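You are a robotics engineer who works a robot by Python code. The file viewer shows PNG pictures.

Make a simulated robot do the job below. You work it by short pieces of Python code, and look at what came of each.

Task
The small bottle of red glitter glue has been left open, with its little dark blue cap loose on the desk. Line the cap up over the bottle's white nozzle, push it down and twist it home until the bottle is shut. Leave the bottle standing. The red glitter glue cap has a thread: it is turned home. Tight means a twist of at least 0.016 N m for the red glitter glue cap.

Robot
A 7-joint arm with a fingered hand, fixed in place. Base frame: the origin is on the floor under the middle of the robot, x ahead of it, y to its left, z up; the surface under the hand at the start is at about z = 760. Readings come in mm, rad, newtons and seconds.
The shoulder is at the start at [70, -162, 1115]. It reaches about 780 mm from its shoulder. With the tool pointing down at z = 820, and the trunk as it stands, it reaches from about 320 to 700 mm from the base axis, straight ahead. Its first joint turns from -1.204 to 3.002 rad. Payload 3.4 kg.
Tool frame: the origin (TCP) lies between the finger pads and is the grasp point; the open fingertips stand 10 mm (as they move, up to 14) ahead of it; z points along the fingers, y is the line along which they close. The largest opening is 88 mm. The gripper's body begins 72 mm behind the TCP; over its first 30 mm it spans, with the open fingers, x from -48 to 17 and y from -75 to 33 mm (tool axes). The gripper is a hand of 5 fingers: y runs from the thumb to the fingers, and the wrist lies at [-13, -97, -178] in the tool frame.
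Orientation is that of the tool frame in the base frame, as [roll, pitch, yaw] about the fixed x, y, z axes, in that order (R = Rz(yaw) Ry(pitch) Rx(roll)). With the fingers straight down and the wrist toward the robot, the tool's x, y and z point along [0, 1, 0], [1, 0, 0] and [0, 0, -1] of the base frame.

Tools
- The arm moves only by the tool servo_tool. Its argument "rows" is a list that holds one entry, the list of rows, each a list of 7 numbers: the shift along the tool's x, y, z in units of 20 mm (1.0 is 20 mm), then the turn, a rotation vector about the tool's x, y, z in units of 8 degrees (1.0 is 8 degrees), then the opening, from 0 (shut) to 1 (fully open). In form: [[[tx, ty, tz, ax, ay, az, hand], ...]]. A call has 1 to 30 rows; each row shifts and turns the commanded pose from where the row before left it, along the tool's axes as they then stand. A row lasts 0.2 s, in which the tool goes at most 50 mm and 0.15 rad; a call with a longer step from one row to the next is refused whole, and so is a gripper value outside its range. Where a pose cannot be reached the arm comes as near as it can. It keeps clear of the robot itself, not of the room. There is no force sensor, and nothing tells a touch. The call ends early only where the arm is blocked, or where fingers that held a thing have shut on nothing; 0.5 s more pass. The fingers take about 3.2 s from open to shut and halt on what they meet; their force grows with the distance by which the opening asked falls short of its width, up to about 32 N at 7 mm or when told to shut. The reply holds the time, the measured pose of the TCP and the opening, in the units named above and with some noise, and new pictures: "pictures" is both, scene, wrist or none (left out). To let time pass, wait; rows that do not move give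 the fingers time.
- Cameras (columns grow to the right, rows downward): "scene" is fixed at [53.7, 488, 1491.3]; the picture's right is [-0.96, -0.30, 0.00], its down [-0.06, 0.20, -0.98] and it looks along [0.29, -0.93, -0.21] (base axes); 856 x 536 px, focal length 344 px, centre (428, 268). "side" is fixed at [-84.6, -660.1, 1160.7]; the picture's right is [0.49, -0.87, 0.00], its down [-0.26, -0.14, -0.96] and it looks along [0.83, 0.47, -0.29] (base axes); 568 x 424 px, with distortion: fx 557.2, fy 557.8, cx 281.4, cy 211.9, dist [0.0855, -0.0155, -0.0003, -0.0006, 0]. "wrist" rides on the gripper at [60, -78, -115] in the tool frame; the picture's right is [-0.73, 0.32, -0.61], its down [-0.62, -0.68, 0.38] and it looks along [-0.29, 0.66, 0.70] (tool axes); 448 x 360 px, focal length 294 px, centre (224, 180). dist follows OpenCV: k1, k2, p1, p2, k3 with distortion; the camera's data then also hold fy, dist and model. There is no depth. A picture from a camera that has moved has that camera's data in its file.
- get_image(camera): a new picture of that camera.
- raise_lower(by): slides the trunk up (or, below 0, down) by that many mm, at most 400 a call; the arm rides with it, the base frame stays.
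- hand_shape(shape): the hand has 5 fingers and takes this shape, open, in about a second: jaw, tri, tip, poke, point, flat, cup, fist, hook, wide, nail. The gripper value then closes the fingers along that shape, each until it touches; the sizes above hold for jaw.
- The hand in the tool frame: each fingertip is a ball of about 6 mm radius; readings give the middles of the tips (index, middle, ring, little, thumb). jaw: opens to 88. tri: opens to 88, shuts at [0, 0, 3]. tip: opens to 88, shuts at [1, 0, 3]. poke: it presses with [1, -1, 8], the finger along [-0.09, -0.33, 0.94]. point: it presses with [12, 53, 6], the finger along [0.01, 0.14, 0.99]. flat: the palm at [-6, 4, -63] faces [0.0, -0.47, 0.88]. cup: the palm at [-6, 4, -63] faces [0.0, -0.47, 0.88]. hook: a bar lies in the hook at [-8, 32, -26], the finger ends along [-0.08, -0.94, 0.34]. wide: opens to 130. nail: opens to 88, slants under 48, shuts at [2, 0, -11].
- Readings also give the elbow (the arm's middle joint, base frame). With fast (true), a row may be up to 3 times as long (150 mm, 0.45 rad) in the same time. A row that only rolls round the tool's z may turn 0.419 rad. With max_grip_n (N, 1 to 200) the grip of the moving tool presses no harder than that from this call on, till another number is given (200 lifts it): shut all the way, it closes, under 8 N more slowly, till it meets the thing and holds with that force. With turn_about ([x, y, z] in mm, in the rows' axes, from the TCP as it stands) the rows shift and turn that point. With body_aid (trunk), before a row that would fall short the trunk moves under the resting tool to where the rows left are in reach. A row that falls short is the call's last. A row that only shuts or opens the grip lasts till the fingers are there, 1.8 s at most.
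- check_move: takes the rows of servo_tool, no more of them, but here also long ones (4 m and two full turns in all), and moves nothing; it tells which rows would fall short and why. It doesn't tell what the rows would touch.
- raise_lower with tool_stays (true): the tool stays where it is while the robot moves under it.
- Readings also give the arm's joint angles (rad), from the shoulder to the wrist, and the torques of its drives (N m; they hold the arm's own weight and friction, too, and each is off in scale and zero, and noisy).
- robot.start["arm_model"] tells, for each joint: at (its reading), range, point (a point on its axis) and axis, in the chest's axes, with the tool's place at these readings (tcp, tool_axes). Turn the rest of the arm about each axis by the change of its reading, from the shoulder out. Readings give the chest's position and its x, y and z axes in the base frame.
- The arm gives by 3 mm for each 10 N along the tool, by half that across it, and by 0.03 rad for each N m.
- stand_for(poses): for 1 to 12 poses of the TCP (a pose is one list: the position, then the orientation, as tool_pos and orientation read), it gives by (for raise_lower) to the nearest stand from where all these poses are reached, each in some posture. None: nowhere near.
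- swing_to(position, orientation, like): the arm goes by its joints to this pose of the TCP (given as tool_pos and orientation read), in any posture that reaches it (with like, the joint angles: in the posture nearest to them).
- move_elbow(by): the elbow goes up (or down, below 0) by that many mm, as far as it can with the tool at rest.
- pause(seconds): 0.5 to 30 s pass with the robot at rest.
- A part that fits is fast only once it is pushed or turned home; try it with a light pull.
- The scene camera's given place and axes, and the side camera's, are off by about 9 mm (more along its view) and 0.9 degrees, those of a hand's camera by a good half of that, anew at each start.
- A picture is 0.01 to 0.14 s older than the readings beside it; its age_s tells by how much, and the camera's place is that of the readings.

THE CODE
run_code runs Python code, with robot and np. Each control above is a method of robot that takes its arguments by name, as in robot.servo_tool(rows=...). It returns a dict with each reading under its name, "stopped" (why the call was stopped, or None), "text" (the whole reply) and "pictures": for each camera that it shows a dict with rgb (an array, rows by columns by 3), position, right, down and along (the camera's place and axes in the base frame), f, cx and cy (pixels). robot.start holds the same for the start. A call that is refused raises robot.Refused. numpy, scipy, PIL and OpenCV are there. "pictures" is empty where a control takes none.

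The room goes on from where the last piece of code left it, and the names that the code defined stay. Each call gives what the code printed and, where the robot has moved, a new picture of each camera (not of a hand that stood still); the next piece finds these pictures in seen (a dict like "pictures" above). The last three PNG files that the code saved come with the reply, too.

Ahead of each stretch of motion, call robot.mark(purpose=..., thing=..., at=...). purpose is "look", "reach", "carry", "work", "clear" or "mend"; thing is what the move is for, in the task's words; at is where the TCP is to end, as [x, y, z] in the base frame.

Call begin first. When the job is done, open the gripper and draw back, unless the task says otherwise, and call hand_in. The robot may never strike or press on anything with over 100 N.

Request:
begin()

```text
The code runs in /workdir/runs/start0.
time: 0.0
tool_pos: [535.5, -116.1, 1101.7]
orientation: [3.141, -0.003, 1.568]
gripper_width: 87.8
shape: jaw
fingertips: [[5.2, 48.5, 1.6], [-8.5, 49.7, 3.7], [-23.3, 50.6, -0.2], [-36.2, 47.2, -15.3], [0.0, -50.0, 1.7]]
joint angles: [2.056, 0.709, -1.658, 1.78, -1.733, 1.41, -2.051]
joint torques: [11.47, -1.1, 5.05, -1.92, -0.36, -0.21, -0.01]
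elbow: [296.1, -342.6, 1229.6]
trunk travel left (down, up): [-601.0, 339.0]
chest position: [0.9, -1.3, 1116.0]
chest axes: [[1.0, 0.0002, -0.0009], [-0.0002, 1.0, 0.0016], [0.0009, -0.0016, 1.0]]
at 0 s; pictures: scene, wrist, side
```

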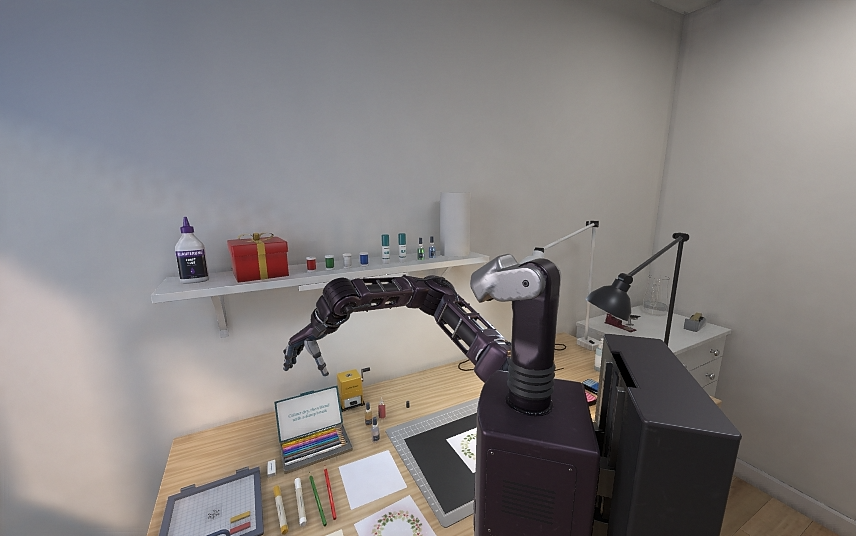

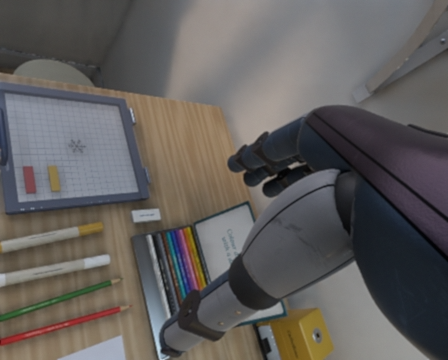

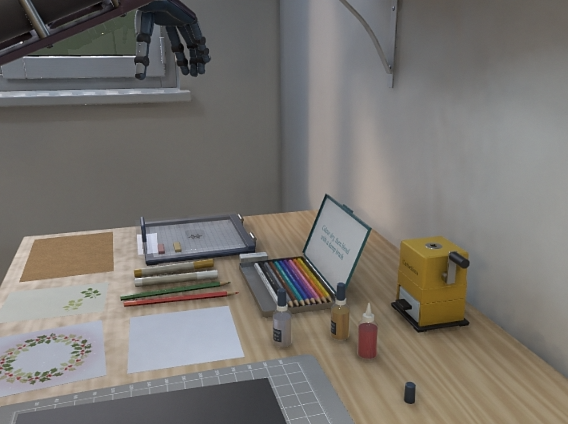

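```python
from PIL import Image
import cv2
S=robot.start
print({k:v for k,v in S.items() if k not in('pictures','text')})
for k,p in S['pictures'].items():
    print(k,{a:b for a,b in p.items() if a!='rgb'})
def crop(p,box,s,name):
    im=Image.fromarray(p['rgb'] if isinstance(p,dict) else p).crop(box)
    im=im.resize((im.width*s,im.height*s),Image.BICUBIC); im.save(name)
crop(S['pictures']['side'],(260,270,440,420),6,'a.png')
crop(S['pictures']['scene'],(340,380,430,450),12,'b.png')
```

```text
{'stopped': None, 'time': 0.0, 'tool_pos': [535.5, -116.1, 1101.7], 'orientation': [3.141, -0.003, 1.568], 'gripper_width': 87.8, 'shape': 'jaw', 'fingertips': [[5.2, 48.5, 1.6], [-8.5, 49.7, 3.7], [-23.3, 50.6, -0.2], [-36.2, 47.2, -15.3], [0.0, -50.0, 1.7]], 'joint angles': [2.056, 0.709, -1.658, 1.78, -1.733, 1.41, -2.051], 'joint torques': [11.47, -1.1, 5.05, -1.92, -0.36, -0.21, -0.01], 'elbow': [296.1, -342.6, 1229.6], 'trunk travel left (down, up)': [-601.0, 339.0], 'chest position': [0.9, -1.3, 1116.0], 'chest axes': [[1.0, 0.0002, -0.0009], [-0.0002, 1.0, 0.0016], [0.0009, -0.0016, 1.0]], 'arm_model': {'at': [2.05582, 0.70878, -1.65806, 1.78006, -1.73276, 1.41058, -2.05111], 'range': [[-1.15192, 2.96706], [-0.40143, 2.56563], [-2.56563, 2.56563], [0.03491, 2.51327], [-2.86234, 2.86234], [-1.41372, 1.41372], [-3.00197, 3.00197]], 'point': [[69.0, -93.3, 0.2], [69.0, -159.9, 0.3], [131.3, -220.2, 33.3], [294.0, -339.2, 116.6], [354.9, -279.8, 140.0], [436.7, -124.4, 165.9], [469.9, -124.5, 122.0]], 'axis': [[0.0, -1.0, 0.0016], [0.4669, -0.0014, -0.8843], [0.6713, -0.6503, 0.3555], [-0.415, 0.0676, 0.9073], [0.4612, 0.8752, 0.1458], [-0.7071, 0.4618, -0.5355], [0.6027, -0.0025, -0.798]], 'slides': [False, False, False, False, False, False, False], 'tcp': [533.8, -112.3,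 -11.9], 'tool_axes': [[0.0013, 1.0, -0.0021], [1.0, -0.0012, 0.0011], [0.0011, -0.0021, -1.0]]}}
scene {'position': array([  53.7,  488. , 1491.3]), 'right': array([-0.9553, -0.2958,  0.    ]), 'down': array([-0.0617,  0.1993, -0.978 ]), 'along': array([ 0.2892, -0.9342, -0.2086]), 'f': 344.0, 'cx': 428.0, 'cy': 268.0, 'age_s': 0.112}
wrist {'position': array([ 457. ,  -54.7, 1217.5]), 'right': array([ 0.3221, -0.7268,  0.6067]), 'down': array([-0.6825, -0.6224, -0.3833]), 'along': array([ 0.6562, -0.2906, -0.6964]), 'f': 294.3, 'cx': 224.0, 'cy': 180.0, 'age_s': 0.09}
side {'position': array([ -84.6, -660.1, 1160.7]), 'right': array([ 0.4901, -0.8717,  0.    ]), 'down': array([-0.2563, -0.1441, -0.9558]), 'along': array([ 0.8331,  0.4684, -0.2941]), 'f': 557.2, 'cx': 281.4, 'cy': 211.9, 'fy': 557.8, 'dist': array([ 0.0855, -0.0155, -0.0003, -0.0006,  0.    ]), 'model': 'radial', 'age_s': 0.083}
at 0 s; pictures: a.png, b.png
```

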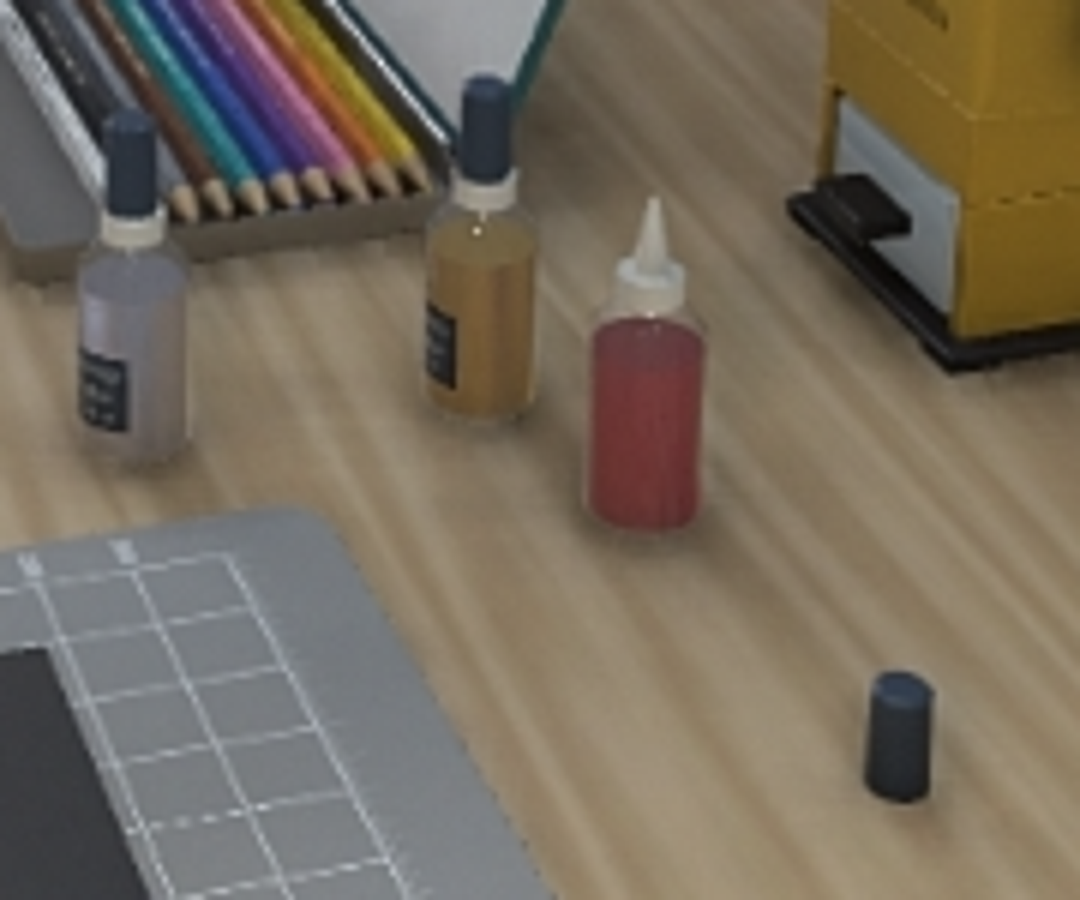

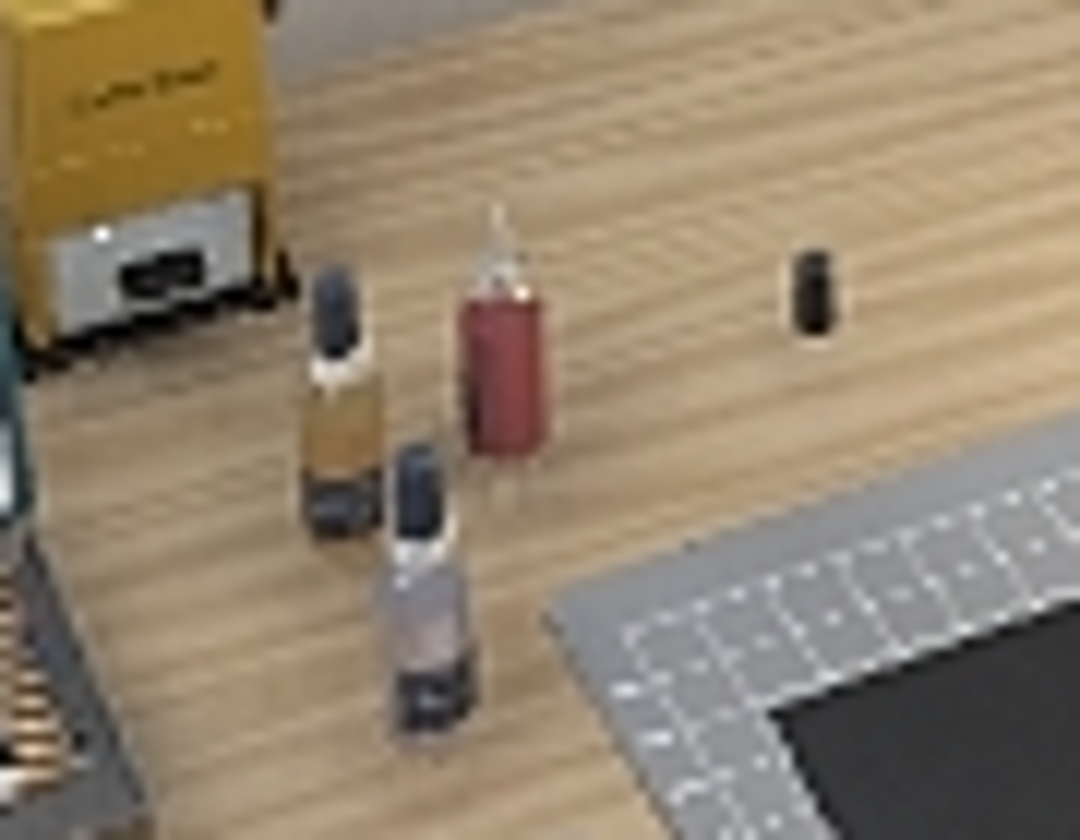

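```python
from scipy.spatial.transform import Rotation as Rot
from scipy.optimize import least_squares
def ray(p,u,v):
    x=(u-p['cx'])/p['f']; y=(v-p['cy'])/p.get('fy',p['f'])
    if 'dist' in p:
        K=np.array([[p['f'],0,p['cx']],[0,p['fy'],p['cy']],[0,0,1]])
        x,y=cv2.undistortPoints(np.array([[[u,v]]],float),K,np.array(p['dist']))[0,0]
    d=np.array(p['along'])+x*np.array(p['right'])+y*np.array(p['down'])
    return np.array(p['position'],float),d/np.linalg.norm(d)
def proj(p,X):
    d=np.array(X,float)-p['position']
    z=d@p['along']; x=d@p['right']/z; y=d@p['down']/z
    if 'dist' in p:
        k1,k2,p1,p2,k3=p['dist']; r2=x*x+y*y; k=1+k1*r2+k2*r2*r2+k3*r2**3
        x,y=x*k+2*p1*x*y+p2*(r2+2*x*x), y*k+p1*(r2+2*y*y)+2*p2*x*y
    return np.array([p['cx']+p['f']*x,p['cy']+p.get('fy',p['f'])*y]).T
def onz(p,u,v,z):
    o,d=ray(p,u,v); return o+d*(z-o[2])/d[2]
def tri(rs):
    A=np.zeros((3,3));b=np.zeros(3)
    for o,d in rs:
        M=np.eye(3)-np.outer(d,d);A+=M;b+=M@o
    X=np.linalg.solve(A,b)
    return X,[np.linalg.norm(np.cross(X-o,d)) for o,d in rs]
sd=S['pictures']['side'];sc=S['pictures']['scene']
A=lambda x,y:(260+x/6,270+y/6)
B=lambda x,y:(340+x/12,380+y/12)
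np.set_printoptions(precision=2,suppress=True)
for n,a,b in [('nozzle',(654,198),(498,205)),('captop',(903,688),(815,258)),('capbot',(897,785),(815,328)),('gold top',(488,85),(335,272)),('silver top',(130,120),(418,452)),('redbot',(643,510),(507,448))]:
    print(n,tri([ray(sd,*A(*a)),ray(sc,*B(*b))]), onz(sd,*A(*a),760), onz(sc,*B(*b),760))
R0=Rot.from_euler('xyz',S['orientation']).as_matrix()
for t in S['fingertips']:
    X=S['tool_pos']+R0@t; print(X,proj(sd,X),proj(sc,X))
crop(sd,(110,0,230,100),8,'a.png')
crop(sc,(270,310,350,390),12,'b.png')
```

```text
nozzle (array([ 507.2 , -445.44,  844.69]), [np.float64(8.949581056041596), np.float64(8.949581056041831)]) [ 689.16 -385.2   760.  ] [ 555.79 -553.11  760.  ]
captop (array([ 442.99, -519.53,  793.76]), [np.float64(8.575035398125076), np.float64(8.575035398125145)]) [ 507.42 -506.74  760.  ] [ 452.87 -555.94  760.  ]
capbot (array([ 443.66, -519.  ,  772.09]), [np.float64(9.451679488490702), np.float64(9.451679488490408)]) [ 476.04 -514.95  760.  ] [ 440.65 -523.23  760.  ]
gold top (array([ 532.32, -397.72,  849.18]), [np.float64(8.835772941437856), np.float64(8.835772941437842)]) [ 733.34 -318.37  760.  ] [ 587.71 -506.73  760.  ]
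silver top (array([ 479.71, -337.3 ,  847.99]), [np.float64(9.423059475501566), np.float64(9.42305947550137)]) [ 662.53 -240.56  760.  ] [ 526.55 -436.67  760.  ]
redbot (array([ 507.82, -444.93,  770.96]), [np.float64(10.517462044405129), np.float64(10.517462044405049)]) [ 543.53 -437.68  760.  ] [ 503.53 -445.64  760.  ]
[ 584.02 -111.03 1100.14] [179.52  81.77] [285.38 367.77]
[ 585.18 -124.73 1098.  ] [187.47  83.61] [289.03 365.79]
[ 586.03 -139.54 1101.86] [195.77  81.28] [292.77 361.37]
[ 582.59 -152.48 1116.92] [200.98  70.94] [297.02 353.39]
[ 485.5  -115.95 1099.97] [134.6  86.4] [323.62 373.21]
at 0 s; pictures: a.png, b.png
```

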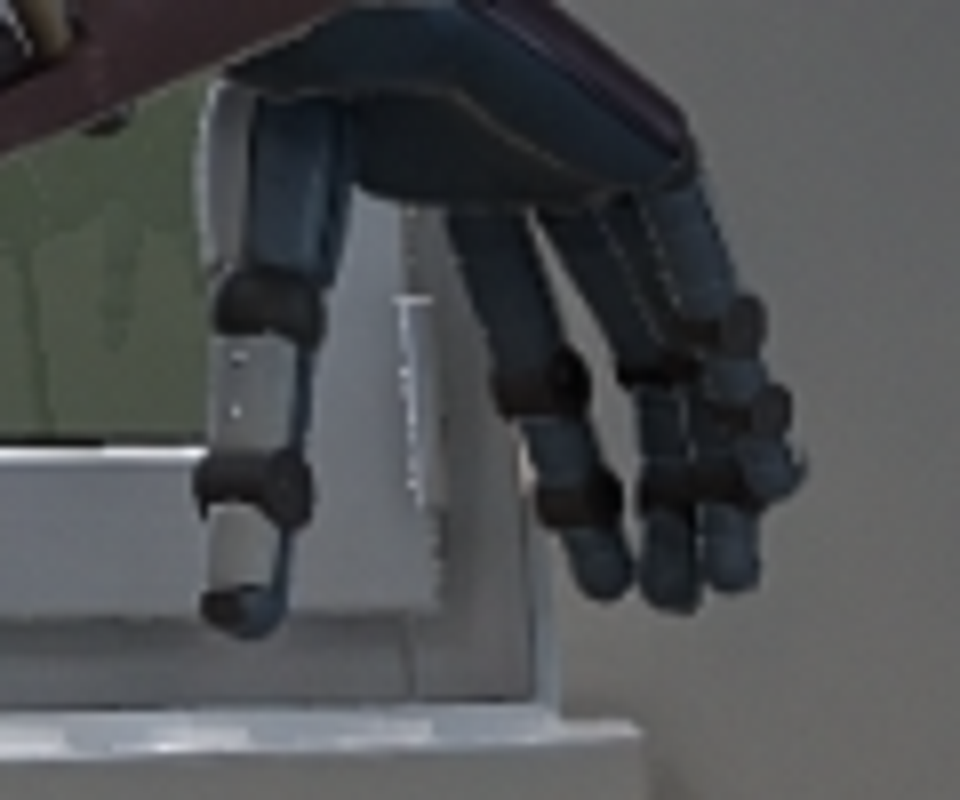

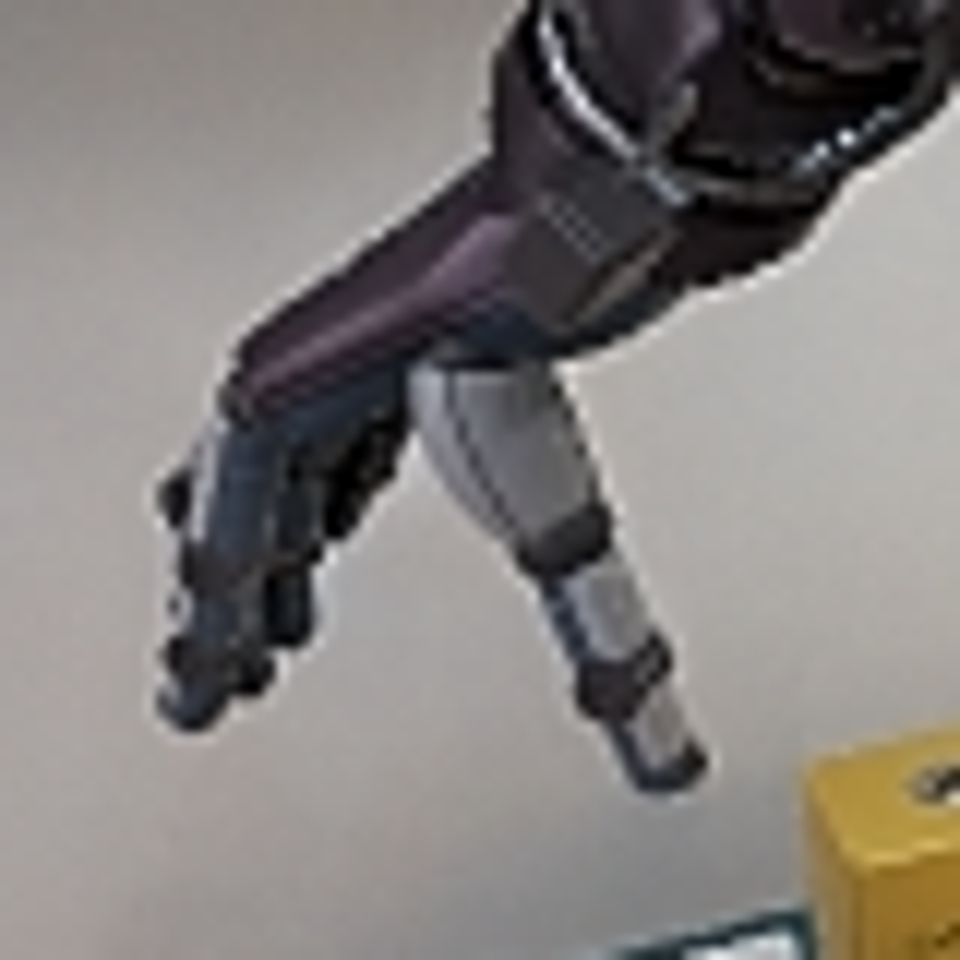

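```python
def grab(cam,n=6):
    ps=[robot.get_image(camera=cam) for _ in range(n)]
    p=dict(ps[-1]['pictures'][cam]); p['f32']=np.mean([q['pictures'][cam]['rgb'].astype(float) for q in ps],0)
    p['rgb']=p['f32'].round().astype(np.uint8)
    p['reads']=ps
    return p
r=robot.get_image(camera='side'); print(r.keys(), r['text'])
sd0=grab('side');sc0=grab('scene');wr0=grab('wrist')
crop(sd0,(0,170,568,424),3,'a.png')
crop(sc0,(140,340,500,536),5,'b.png')
crop(wr0,(0,0,448,360),3,'c.png')
```

```text
dict_keys(['stopped', 'text', 'taken', 'pictures']) taken
at 0 s; pictures: a.png, b.png, c.png
```

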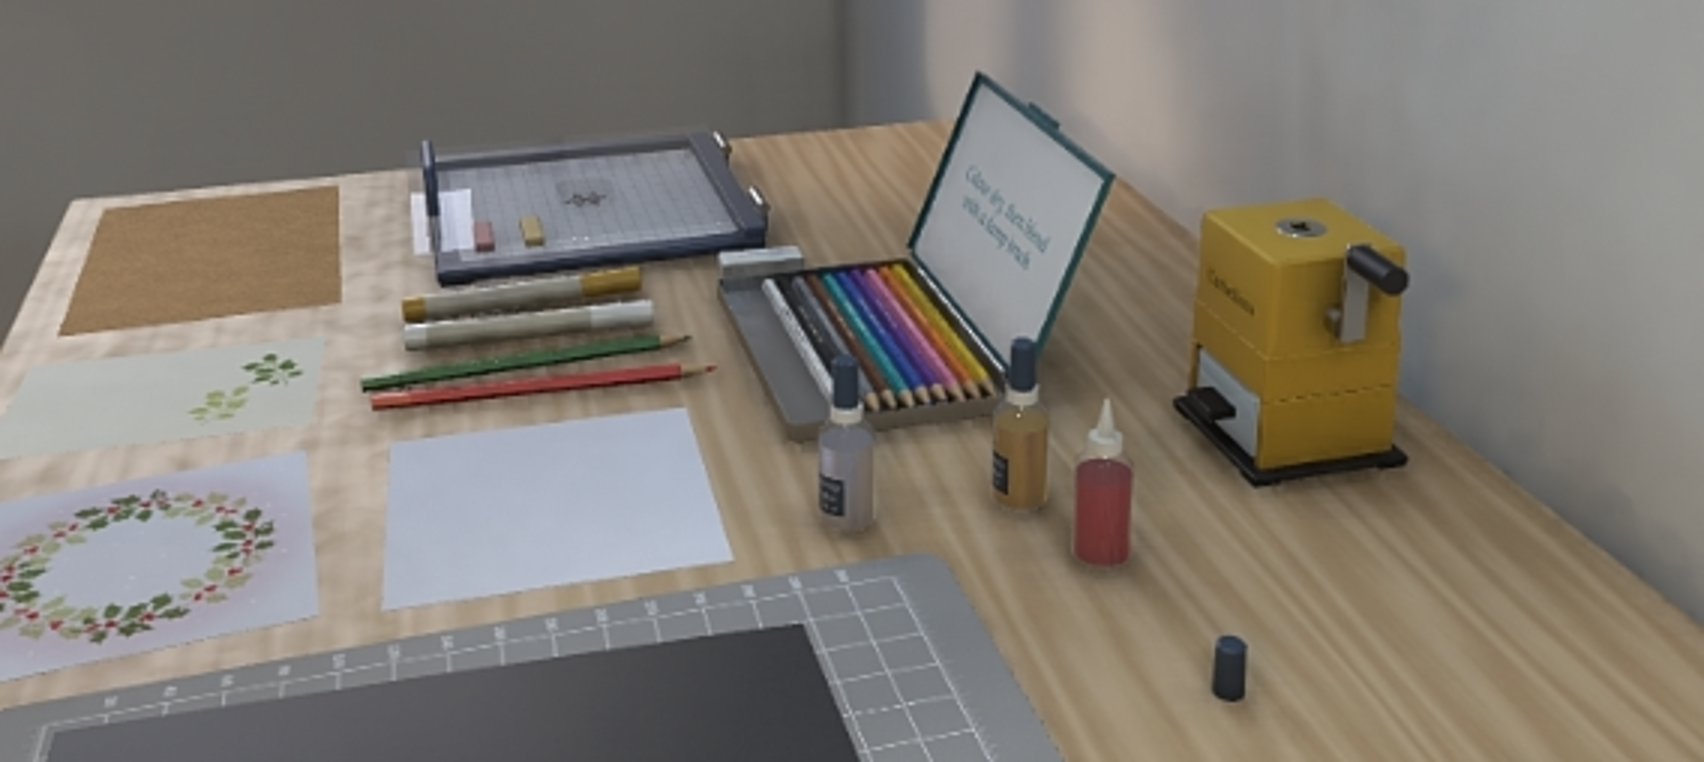

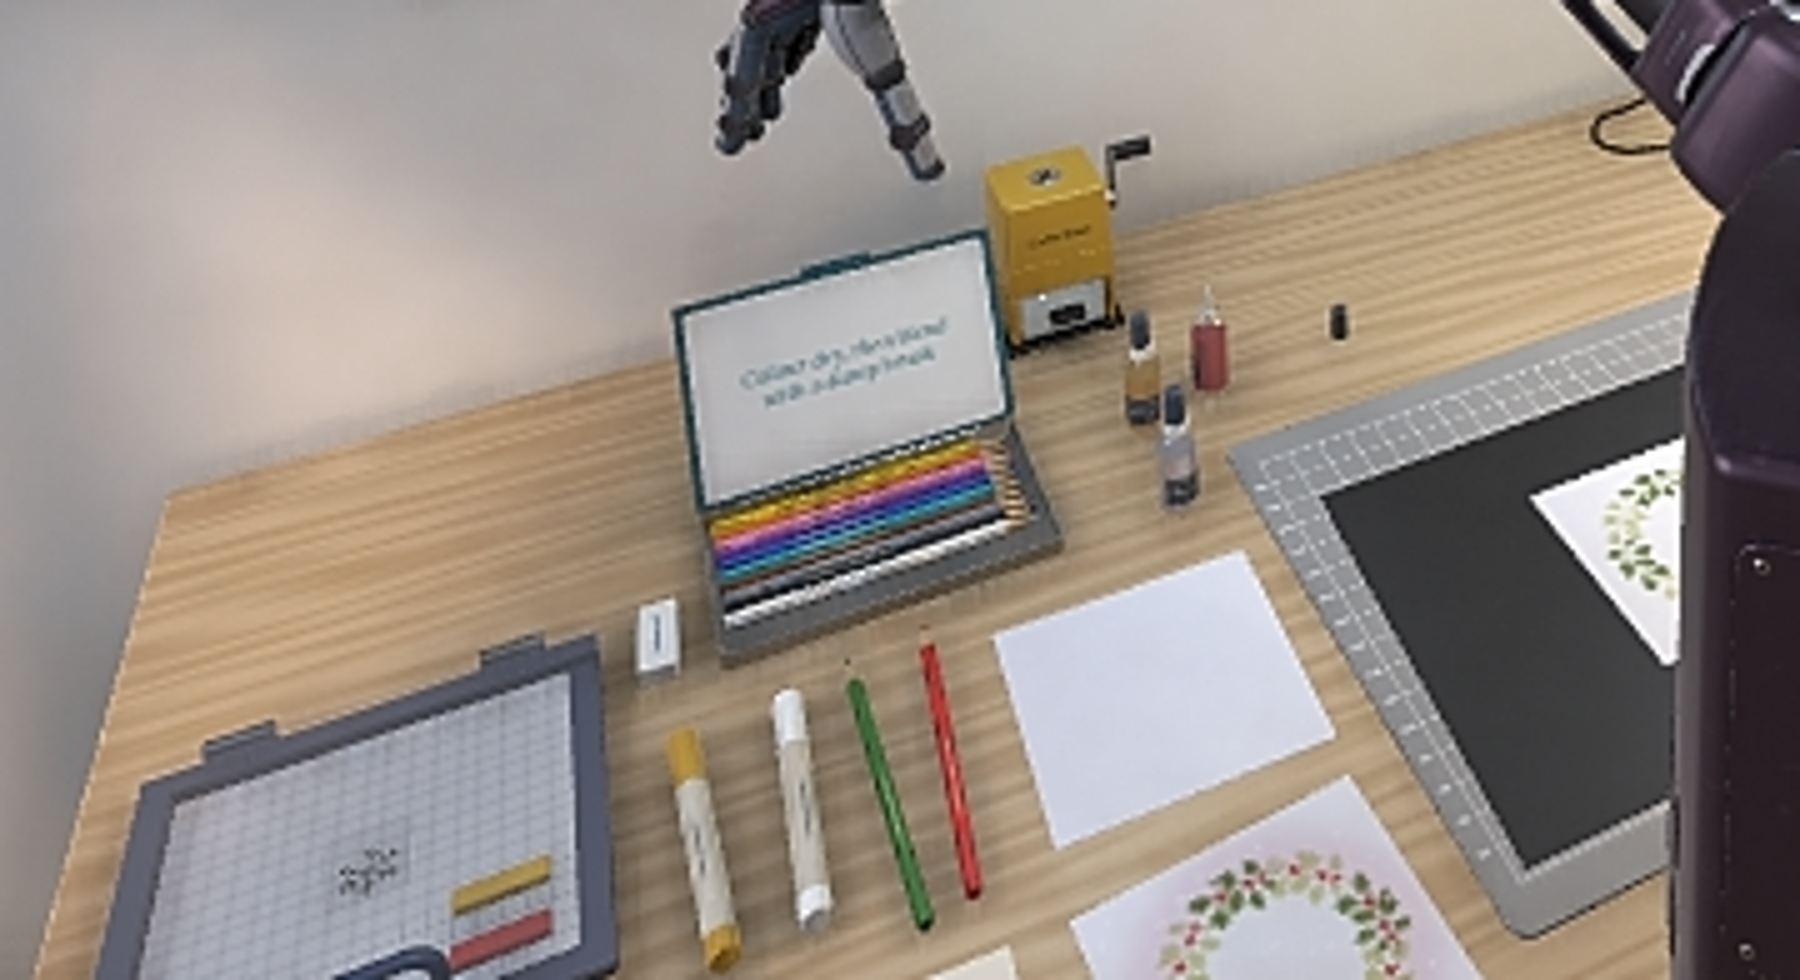

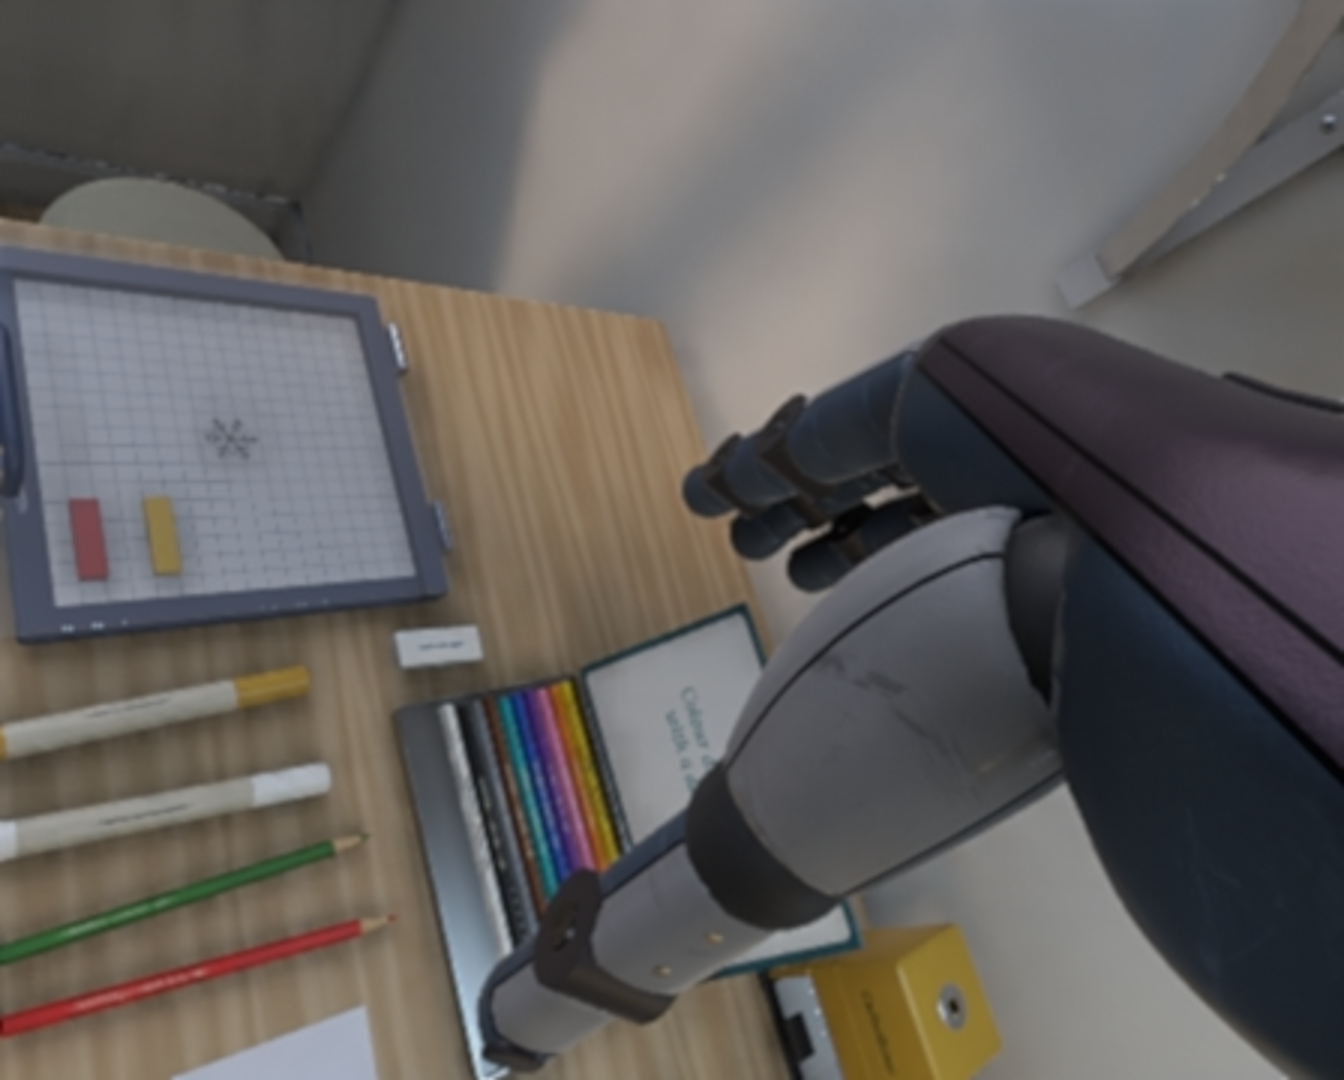

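```python
s_=lambda a,b:(a/3,170+b/3); c_=lambda a,b:(140+a/5,340+b/5); w_=lambda a,b:(a/3,b/3)
sd0['cam']='side';sc0['cam']='scene';wr0['cam']='wrist'
OBS=[]  # name, pic, uv, sigma
def add(n,s=None,c=None,w=None,sg=0.6):
    if s:OBS.append((n,sd0,s_(*s),sg))
    if c:OBS.append((n,sc0,c_(*c),sg))
    if w:OBS.append((n,wr0,w_(*w),sg*1.5))
add('dP1',(685,408),(993,636),(363,1008));add('dP2',(734,560),(1241,549));add('dP3',(383,610),(1335,735));add('dP4',(390,443),(1057,848))
add('dW1',(319,614),(1350,775));add('dW2',(305,452),(1070,921))
add('redp',(717,369),(922,624),(397,916));add('grp',(692,338),(846,658),(369,836));add('sharp',(1301,227),(1044,176),(953,1005))
add('lid1',(978,71),(671,309),(745,603));add('lid2',(1115,176),(988,229),(861,947));add('dcorner',None,(168,494),(661,320),1)
add('mat',(803,624),(1320,495));add('snow',(585,199),(368,870),(231,438),1);add('g1',None,(570,673),(415,575));add('g2',(690,150),(175,803),(356,319),1)
for n,a,b in [('nozzle',(654,198),(498,205)),('captop',(903,688),(815,260)),('gold',(488,85),(335,275)),('silver',(130,120),(418,455))]:
    OBS.append((n,sd0,A(*a),0.5));OBS.append((n,sc0,B(*b),0.6))
add('crank',(1395,280),(1149,146))
CTRL=[]
tips0=[np.array(S['tool_pos'])+R0@t for t in S['fingertips']]
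for i,(a,b) in zip([4,0,1,2,3],[(243,600),(602,570),(668,582),(730,560),(772,472)]): CTRL.append((tips0[i],sd0,(110+a/8,b/8),1.2))
for i,(a,b) in zip([4,0],[(665,758),(190,698)]): CTRL.append((tips0[i],sc0,(270+a/12,310+b/12),0.8))
for i,(a,b) in zip([0,1,2],[(708,491),(755,535),(812,567)]): CTRL.append((tips0[i],wr0,(a/3,b/3),2))
CI={'side':0,'scene':1,'wrist':2}
def corr(p,E):
    e=E[CI[p['cam']]]
    M=np.array([p['right'],p['down'],p['along']]).T
    U,_,Vt=np.linalg.svd(M);M=U@Vt
    M2=M@Rot.from_rotvec(e[3:]).as_matrix()
    q={k:v for k,v in p.items()}
    q['position']=p['position']+M@e[:3];q['right'],q['down'],q['along']=M2.T
    return q
def BA(verbose=True):
    names=sorted({o[0] for o in OBS})
    X0=[tri([ray(o[1],*o[2]) for o in OBS if o[0]==n])[0] for n in names]
    pr=np.array([[5,5,8,.009,.009,.009]]*2+[[3,3,4,.006,.006,.006]])
    def f(x):
        E=x[:18].reshape(3,6)*pr; zd=x[18]; X=dict(zip(names,x[19:].reshape(-1,3)))
        cache={}
        def C(p):
            if id(p) not in cache: cache[id(p)]=corr(p,E)
            return cache[id(p)]
        r=[(proj(C(p),X[n])-uv)/sg for n,p,uv,sg in OBS]+[(proj(C(p),P)-uv)/sg for P,p,uv,sg in CTRL]
        r+=[x[:18],[(zd-760)/5],[(X[n][2]-zd)/.5 for n in names if n[0]=='d']]
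        return np.concatenate(r)
    s=least_squares(f,np.r_[np.zeros(18),760,np.ravel(X0)],loss='soft_l1')
    E=s.x[:18].reshape(3,6)*pr; X=dict(zip(names,s.x[19:].reshape(-1,3)))
    sig=np.sqrt(np.diag(np.linalg.inv(s.jac.T@s.jac)))
    if verbose:
        print(E*[1,1,1,57.3,57.3,57.3],'desk',s.x[18],sig[18])
        for n,g in zip(names,sig[19:].reshape(-1,3)): print(n,X[n],g)
        rr=s.fun[:2*(len(OBS)+len(CTRL))].reshape(-1,2)
        print('rms',np.sqrt((rr**2).mean()))
        for o,q in zip(OBS+CTRL,rr):
            if np.abs(q).max()>1.5: print('res',o[0],o[1]['cam'],q)
    return E,X,s.x[18]
E,X,zd=BA()
```

```text
[[-0.03  6.19 -2.55 -0.74 -0.61  0.17]
 [-0.6  -0.6   7.62 -0.25 -0.23  0.26]
 [ 1.74  2.39  1.57 -0.21  0.36  0.14]] desk 760.7852528486153 2.3380175945939783
captop [ 445.74 -517.53  781.93] [3.07 3.07 2.85]
crank [ 597.1  -534.56  873.94] [3.23 3.04 2.4 ]
dP1 [ 531.82 -210.29  760.79] [2.08 1.85 2.35]
dP2 [ 428.74 -308.42  760.85] [2.27 2.19 2.37]
dP3 [ 330.69 -203.81  760.81] [2.22 2.24 2.38]
dP4 [ 433.99 -105.83  760.76] [2.04 2.04 2.37]
dW1 [ 316.11 -183.63  760.91] [2.29 2.32 2.39]
dW2 [409.41 -75.33 760.58] [2.08 2.11 2.38]
dcorner [1075.1  -159.39  760.79] [7.01 4.02 2.39]
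g1 [ 726.29 -113.84  770.14] [3.63 2.59 4.27]
g2 [846.83   5.93 770.24] [4.07 2.4  3.46]
gold [ 533.72 -393.96  838.41] [2.54 2.4  2.22]
grp [ 596.28 -170.01  764.12] [2.11 1.79 2.5 ]
lid1 [ 771.29 -257.2   883.99] [2.64 1.94 2.07]
lid2 [ 641.28 -392.61  882.04] [2.22 2.31 2.01]
mat [ 399.56 -360.44  764.44] [2.52 2.53 2.66]
nozzle [ 509.22 -442.33  834.07] [2.71 2.62 2.34]
redp [ 571.79 -202.91  763.66] [2.06 1.83 2.47]
sharp [ 651.87 -480.78  869.21] [2.6  2.78 2.23]
silver [ 480.45 -333.61  838.08] [2.26 2.18 2.13]
snow [726.21   6.06 771.19] [3.17 2.21 3.18]
rms 0.24260609305085343
at 0 s; pictures: none, as the robot has not moved
```

```python
def Rth(th):  # tool down, tool y at angle th (deg) in base
    t=np.radians(th); y=np.array([np.cos(t),np.sin(t),0]); z=np.array([0,0,-1.]); return np.array([np.cross(y,z),y,z]).T
def eul(R): return Rot.from_matrix(R).as_euler('xyz').tolist()
def row(p0,Ra,p1,Rb,g):
    return list(Ra.T@(np.array(p1)-p0)/20)+list(np.degrees(Rot.from_matrix(Ra.T@Rb).as_rotvec())/8)+[g]
AM=S['arm_model']
def fk(q,ch=np.array([0.9,-1.3,1116.])):
    R=np.eye(3);t=np.zeros(3);pts=[]
    for a,p,ax,qq in zip(AM['at'],AM['point'],AM['axis'],q):
        p=np.array(p);pts.append(R@p+t+ch)
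        r=Rot.from_rotvec(np.array(ax)/np.linalg.norm(ax)*(qq-a)).as_matrix()
        t=t+R@(p-r@p);R=R@r
    return R@AM['tcp']+t+ch,R@np.array(AM['tool_axes']).T,pts
lo,hi=np.array(AM['range']).T
def ik(p,R,q0,dz=0):
    ch=np.array([0.9,-1.3,1116.+dz])
    def f(q):
        P,Q,_=fk(q,ch); return np.r_[(P-p),200*Rot.from_matrix(Q.T@R).as_rotvec(),0.3*((q-(lo+hi)/2)/((hi-lo)/2))**4,0.1*(q-q0)]
    s=least_squares(f,np.clip(q0,lo+1e-3,hi-1e-3),bounds=(lo,hi)); return s.x,np.linalg.norm(s.fun[:6]),fk(s.x,ch)[2][3]
for dz in (0,100):
  for rng in (range(0,181,20),range(0,-181,-20)):
    q=np.array(AM['at'])
    for th in rng:
        q,e,el=ik(np.array([509,-442,835.]),Rth(th),q,dz); print(dz,th,q,round(e,1),el.round())
```

```text
0 0 [ 1.4   1.35 -1.73  1.47 -1.7   0.61 -2.94] 0.0 [ 163. -456. 1096.]
0 20 [ 2.02  1.27 -2.57  1.57 -1.67  0.34 -3.  ] 41.5 [ 177. -451. 1141.]
0 40 [ 1.98  1.27 -2.57  1.63 -1.93  0.25 -3.  ] 85.2 [ 177. -452. 1137.]
0 60 [ 1.87  1.26 -2.57  1.61 -2.24  0.03 -3.  ] 125.2 [ 181. -451. 1126.]
0 80 [ 1.42  0.84 -2.57  0.36 -2.86 -1.41 -2.23] 54.5 [ 281. -382. 1060.]
0 100 [ 1.41  0.84 -2.57  0.41 -2.86 -1.41 -2.51] 91.2 [ 280. -382. 1058.]
0 120 [ 1.38  0.83 -2.57  0.4  -2.86 -1.41 -2.81] 129.7 [ 281. -379. 1051.]
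0 140 [ 1.33  0.79 -2.57  0.34 -2.86 -1.41 -3.  ] 168.2 [ 286. -370. 1039.]
0 160 [ 1.29  0.73 -2.57  0.26 -2.86 -1.41 -3.  ] 216.4 [ 295. -355. 1027.]
0 180 [ 1.24  0.66 -2.57  0.15 -2.86 -1.41 -3.  ] 271.5 [ 301. -339. 1011.]
0 0 [ 1.4   1.35 -1.73  1.47 -1.7   0.61 -2.94] 0.0 [ 163. -456. 1096.]
0 -20 [ 1.32  1.34 -1.63  1.58 -2.13  0.78 -2.27] 0.0 [ 165. -455. 1091.]
0 -40 [ 1.38  1.28 -1.69  1.62 -2.3   1.02 -1.81] 0.0 [ 183. -449. 1091.]
0 -60 [ 1.6   1.17 -1.98  1.58 -2.26  1.2  -1.42] 0.0 [ 216. -435. 1110.]
0 -80 [ 1.76  1.   -2.25  1.47 -2.05  1.29 -1.1 ] 0.0 [ 255. -410. 1134.]
0 -100 [ 1.8   0.84 -2.41  1.29 -1.77  1.35 -0.89] 0.0 [ 290. -378. 1146.]
0 -120 [ 1.77  0.69 -2.52  1.04 -1.46  1.41 -0.77] 0.0 [ 318. -346. 1142.]
0 -140 [ 1.74  0.67 -2.57  0.94 -1.26  1.41 -0.6 ] 22.5 [ 322. -342. 1137.]
0 -160 [ 1.74  0.7  -2.57  0.91 -1.11  1.41 -0.35] 43.8 [ 317. -348. 1135.]
0 -180 [ 1.74  0.73 -2.57  0.89 -0.95  1.41 -0.1 ] 57.8 [ 311. -356. 1135.]
100 0 [ 1.17  1.2  -1.77  1.26 -1.65  0.33 -2.98] 0.0 [ 194. -440. 1158.]
100 20 [ 1.65  1.1  -2.57  1.36 -1.61  0.   -3.  ] 37.5 [ 224. -430. 1205.]
100 40 [ 1.42  0.91 -2.57  0.7  -2.86 -0.84 -1.84] 3.6 [ 267. -395. 1162.]
100 60 [ 1.2   0.74 -2.54  0.2  -2.85 -1.28 -2.  ] 7.4 [ 284. -358. 1108.]
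100 80 [ 1.17  0.71 -2.57  0.14 -2.86 -1.41 -2.26] 29.6 [ 286. -352. 1100.]
100 100 [ 1.17  0.72 -2.57  0.19 -2.86 -1.41 -2.56] 62.6 [ 284. -354. 1100.]
100 120 [ 1.14  0.71 -2.57  0.18 -2.86 -1.41 -2.86] 98.6 [ 281. -352. 1093.]
100 140 [ 1.08  0.67 -2.57  0.09 -2.86 -1.41 -3.  ] 137.0 [ 281. -340. 1076.]
100 160 [ 1.05  0.62 -2.57  0.03 -2.86 -1.41 -3.  ] 188.7 [ 284. -329. 1067.]
100 180 [ 1.05  0.6  -2.57  0.03 -2.86 -1.41 -3.  ] 247.9 [ 287. -323. 1065.]
100 0 [ 1.17  1.2  -1.77  1.26 -1.65  0.33 -2.98] 0.0 [ 194. -440. 1158.]
100 -20 [ 1.03  1.2  -1.57  1.38 -2.31  0.57 -2.13] 0.0 [ 188. -439. 1146.]
100 -40 [ 1.07  1.15 -1.6   1.42 -2.47  0.84 -1.68] 0.0 [ 203. -432. 1143.]
100 -60 [ 1.24  1.06 -1.82  1.38 -2.4   1.04 -1.32] 0.0 [ 234. -417. 1153.]
100 -80 [ 1.37  0.93 -2.03  1.26 -2.19  1.17 -1.05] 0.0 [ 270. -393. 1164.]
100 -100 [ 1.43  0.78 -2.18  1.06 -1.9   1.25 -0.88] 0.0 [ 302. -362. 1167.]
100 -120 [ 1.4   0.63 -2.27  0.74 -1.58  1.34 -0.82] 0.0 [ 326. -324. 1153.]
100 -140 [ 1.33  0.46 -2.57  0.37 -1.07  1.41 -0.8 ] 9.0 [ 340. -286. 1127.]
100 -160 [ 1.39  0.53 -2.57  0.47 -0.95  1.41 -0.52] 32.0 [ 336. -304. 1143.]
100 -180 [ 1.41  0.58 -2.57  0.51 -0.8   1.41 -0.26] 48.7 [ 330. -318. 1151.]
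at 0 s; pictures: none, as the robot has not moved
```

```python
from scipy.spatial.transform import Slerp
CMD={'p':np.array(S['tool_pos'],float),'R':R0.copy(),'g':1.0}
LOG=[]
def mkrows(poses):
    p,R=CMD['p'],CMD['R'];rows=[]
    for p1,R1,g in poses:
        rows.append([float(v) for v in row(p,R,p1,R1,g)]);p,R=np.array(p1,float),R1
    return rows
def show(r):
    R=Rot.from_euler('xyz',r['orientation']).as_matrix()
    print('t',r['time'],'pos',r['tool_pos'],'cmd',CMD['p'],'th %.1f'%np.degrees(np.arctan2(R[1,1],R[0,1])),'z',np.degrees(R[:2,2]),'w',r['gripper_width'],'stop',r['stopped'])
    print('   q',r['joint angles'],'tau',r['joint torques'],'chest',r['chest position']);print('   tips',r['fingertips'])
def go(poses,**kw):
    r=robot.servo_tool(rows=[mkrows(poses)],**kw)
    CMD['p'],CMD['R'],CMD['g']=np.array(poses[-1][0],float),poses[-1][1],poses[-1][2]
    LOG.append(r);show(r);return r
P0=CMD['p'].copy();P1=np.array([445.7,-517.5,835.]);Pc=np.array([455,-490,1000.])
poses=[]
N=16
for i in range(1,N+1):
    s=i/N; s=0.5*s+0.5*(3*s*s-2*s**3)
    poses.append(((1-s)**2*P0+2*s*(1-s)*Pc+s*s*P1,Rth(-25*s),1-s*(1-36/88)))
print(robot.check_move(rows=[mkrows(poses)])['text'])
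robot.mark(purpose='reach',thing='dark blue cap',at=[445.7,-517.5,779])
r=robot.hand_shape(shape='tri');show(r)
r=go(poses)
print(r['text'])
```

```text
every row is in reach
fingertips at the last pose, as now bent (base frame): [[492.0, -533.0, 835.0], [487.0, -546.0, 834.0], [481.0, -559.0, 837.0], [474.0, -570.0, 853.0], [400.0, -496.0, 836.0]]
t 0.9 pos [535.5, -115.8, 1101.5] cmd [ 535.5 -116.1 1101.7] th -0.2 z [-0.09  0.17] w 86.5 stop None
   q [2.054, 0.709, -1.658, 1.78, -1.731, 1.41, -2.051] tau [11.16, -1.84, 4.87, -1.82, -0.36, -0.24, -0.03] chest [0.9, -1.2, 1116.0]
   tips [[6.8, 50.1, 1.5], [-7.1, 50.2, 3.0], [-20.9, -5.7, -41.8], [-30.7, -8.1, -46.9], [0.0, -50.0, 1.7]]
t 5.3 pos [447.3, -518.9, 834.9] cmd [ 445.7 -517.5  835. ] th -24.9 z [-0.12 -0.32] w 35.4 stop None
   q [1.859, 1.531, -2.225, 1.59, -2.044, 0.675, -2.36] tau [5.54, -2.61, 5.28, -0.18, -0.22, -0.28, 0.04] chest [-0.5, -3.2, 1114.5]
   tips [[6.5, 24.6, 4.0], [-7.8, 23.8, 3.0], [-21.7, -5.7, -47.0], [-31.5, -7.4, -52.6], [-0.6, -24.8, 1.7]]
time: 5.3
tool_pos: [447.3, -518.9, 834.9]
orientation: [-3.142, 0.006, 1.136]
gripper_width: 35.4
shape: tri
fingertips: [[6.5, 24.6, 4.0], [-7.8, 23.8, 3.0], [-21.7, -5.7, -47.0], [-31.5, -7.4, -52.6], [-0.6, -24.8, 1.7]]
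joint angles: [1.859, 1.531, -2.225, 1.59, -2.044, 0.675, -2.36]
joint torques: [5.54, -2.61, 5.28, -0.18, -0.22, -0.28, 0.04]
elbow: [109.8, -469.0, 1106.2]
joints allow a turn about the tool's z of: [1.745, -0.175]
trunk travel left (down, up): [-601.0, 339.0]
chest position: [-0.5, -3.2, 1114.5]
chest axes: [[1.0, 0.0, -0.0002], [0.0, 1.0, 0.0026], [0.0002, -0.0026, 1.0]]
at 5 s; pictures: scene, wrist, side
```

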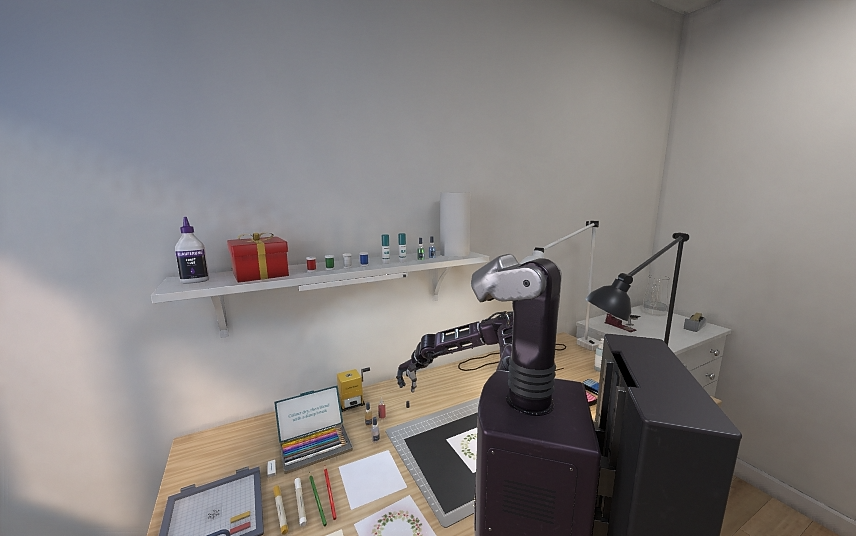

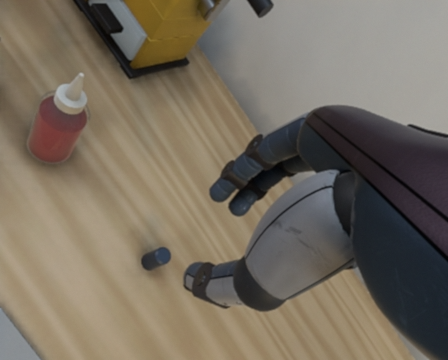

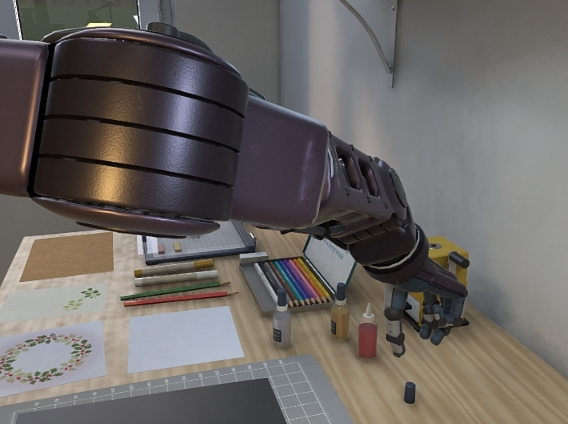

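```python
def G(cam,n=5):
    p=grab(cam,n);p['cam']=cam
    if cam=='wrist':
        for k in('position','right','down','along'):
            v=np.array([q['pictures'][cam][k] for q in p['reads']]); p[k]=v.mean(0)
            if k=='position': print('wrist pos sd',v.std(0))
    return p
sd1,sc1,wr1=G('side'),G('scene'),G('wrist',8)
from PIL import ImageDraw
def tile(p,box,s,marks=(),gain=1,lines=()):
    a=(255*np.clip(p['f32']/255,0,1)**(1/gain)).astype(np.uint8)
    im=Image.fromarray(a).crop(box); im=im.resize((im.width*s,im.height*s),Image.BICUBIC)
    d=ImageDraw.Draw(im)
    for m in marks:
        x,y=(m[0]-box[0])*s,(m[1]-box[1])*s; d.line([x-5,y,x+5,y],fill='lime');d.line([x,y-5,x,y+5],fill='lime')
    for L in lines:
        d.line([((m[0]-box[0])*s,(m[1]-box[1])*s) for m in L],fill='yellow')
    return im
def side_by(ims,name):
    W=sum(i.width for i in ims);H=max(i.height for i in ims);o=Image.new('RGB',(W,H));x=0
    for i in ims:o.paste(i,(x,0));x+=i.width
    o.save(name)
def pose(r): return np.array(r['tool_pos']),Rot.from_euler('xyz',r['orientation']).as_matrix()
def tipsW(r):
    p,R=pose(r);return [p+R@t for t in r['fingertips']]
r1=r
pts=tipsW(r1)+[X['captop'],X['nozzle']]
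mk=lambda p:[proj(corr(p,E),q) for q in pts]
tile(wr1,(120,160,280,320),7,mk(wr1),1.4).save('a.png')
tile(wr1,(10,50,130,180),8,mk(wr1)).save('b.png')
side_by([tile(sd1,(350,290,460,410),8,mk(sd1),1.4),tile(sc1,(370,350,430,425),12,mk(sc1),1.2)],'c.png')
```

```text
wrist pos sd [0. 0. 0.]
at 5 s; pictures: a.png, b.png, c.png
```

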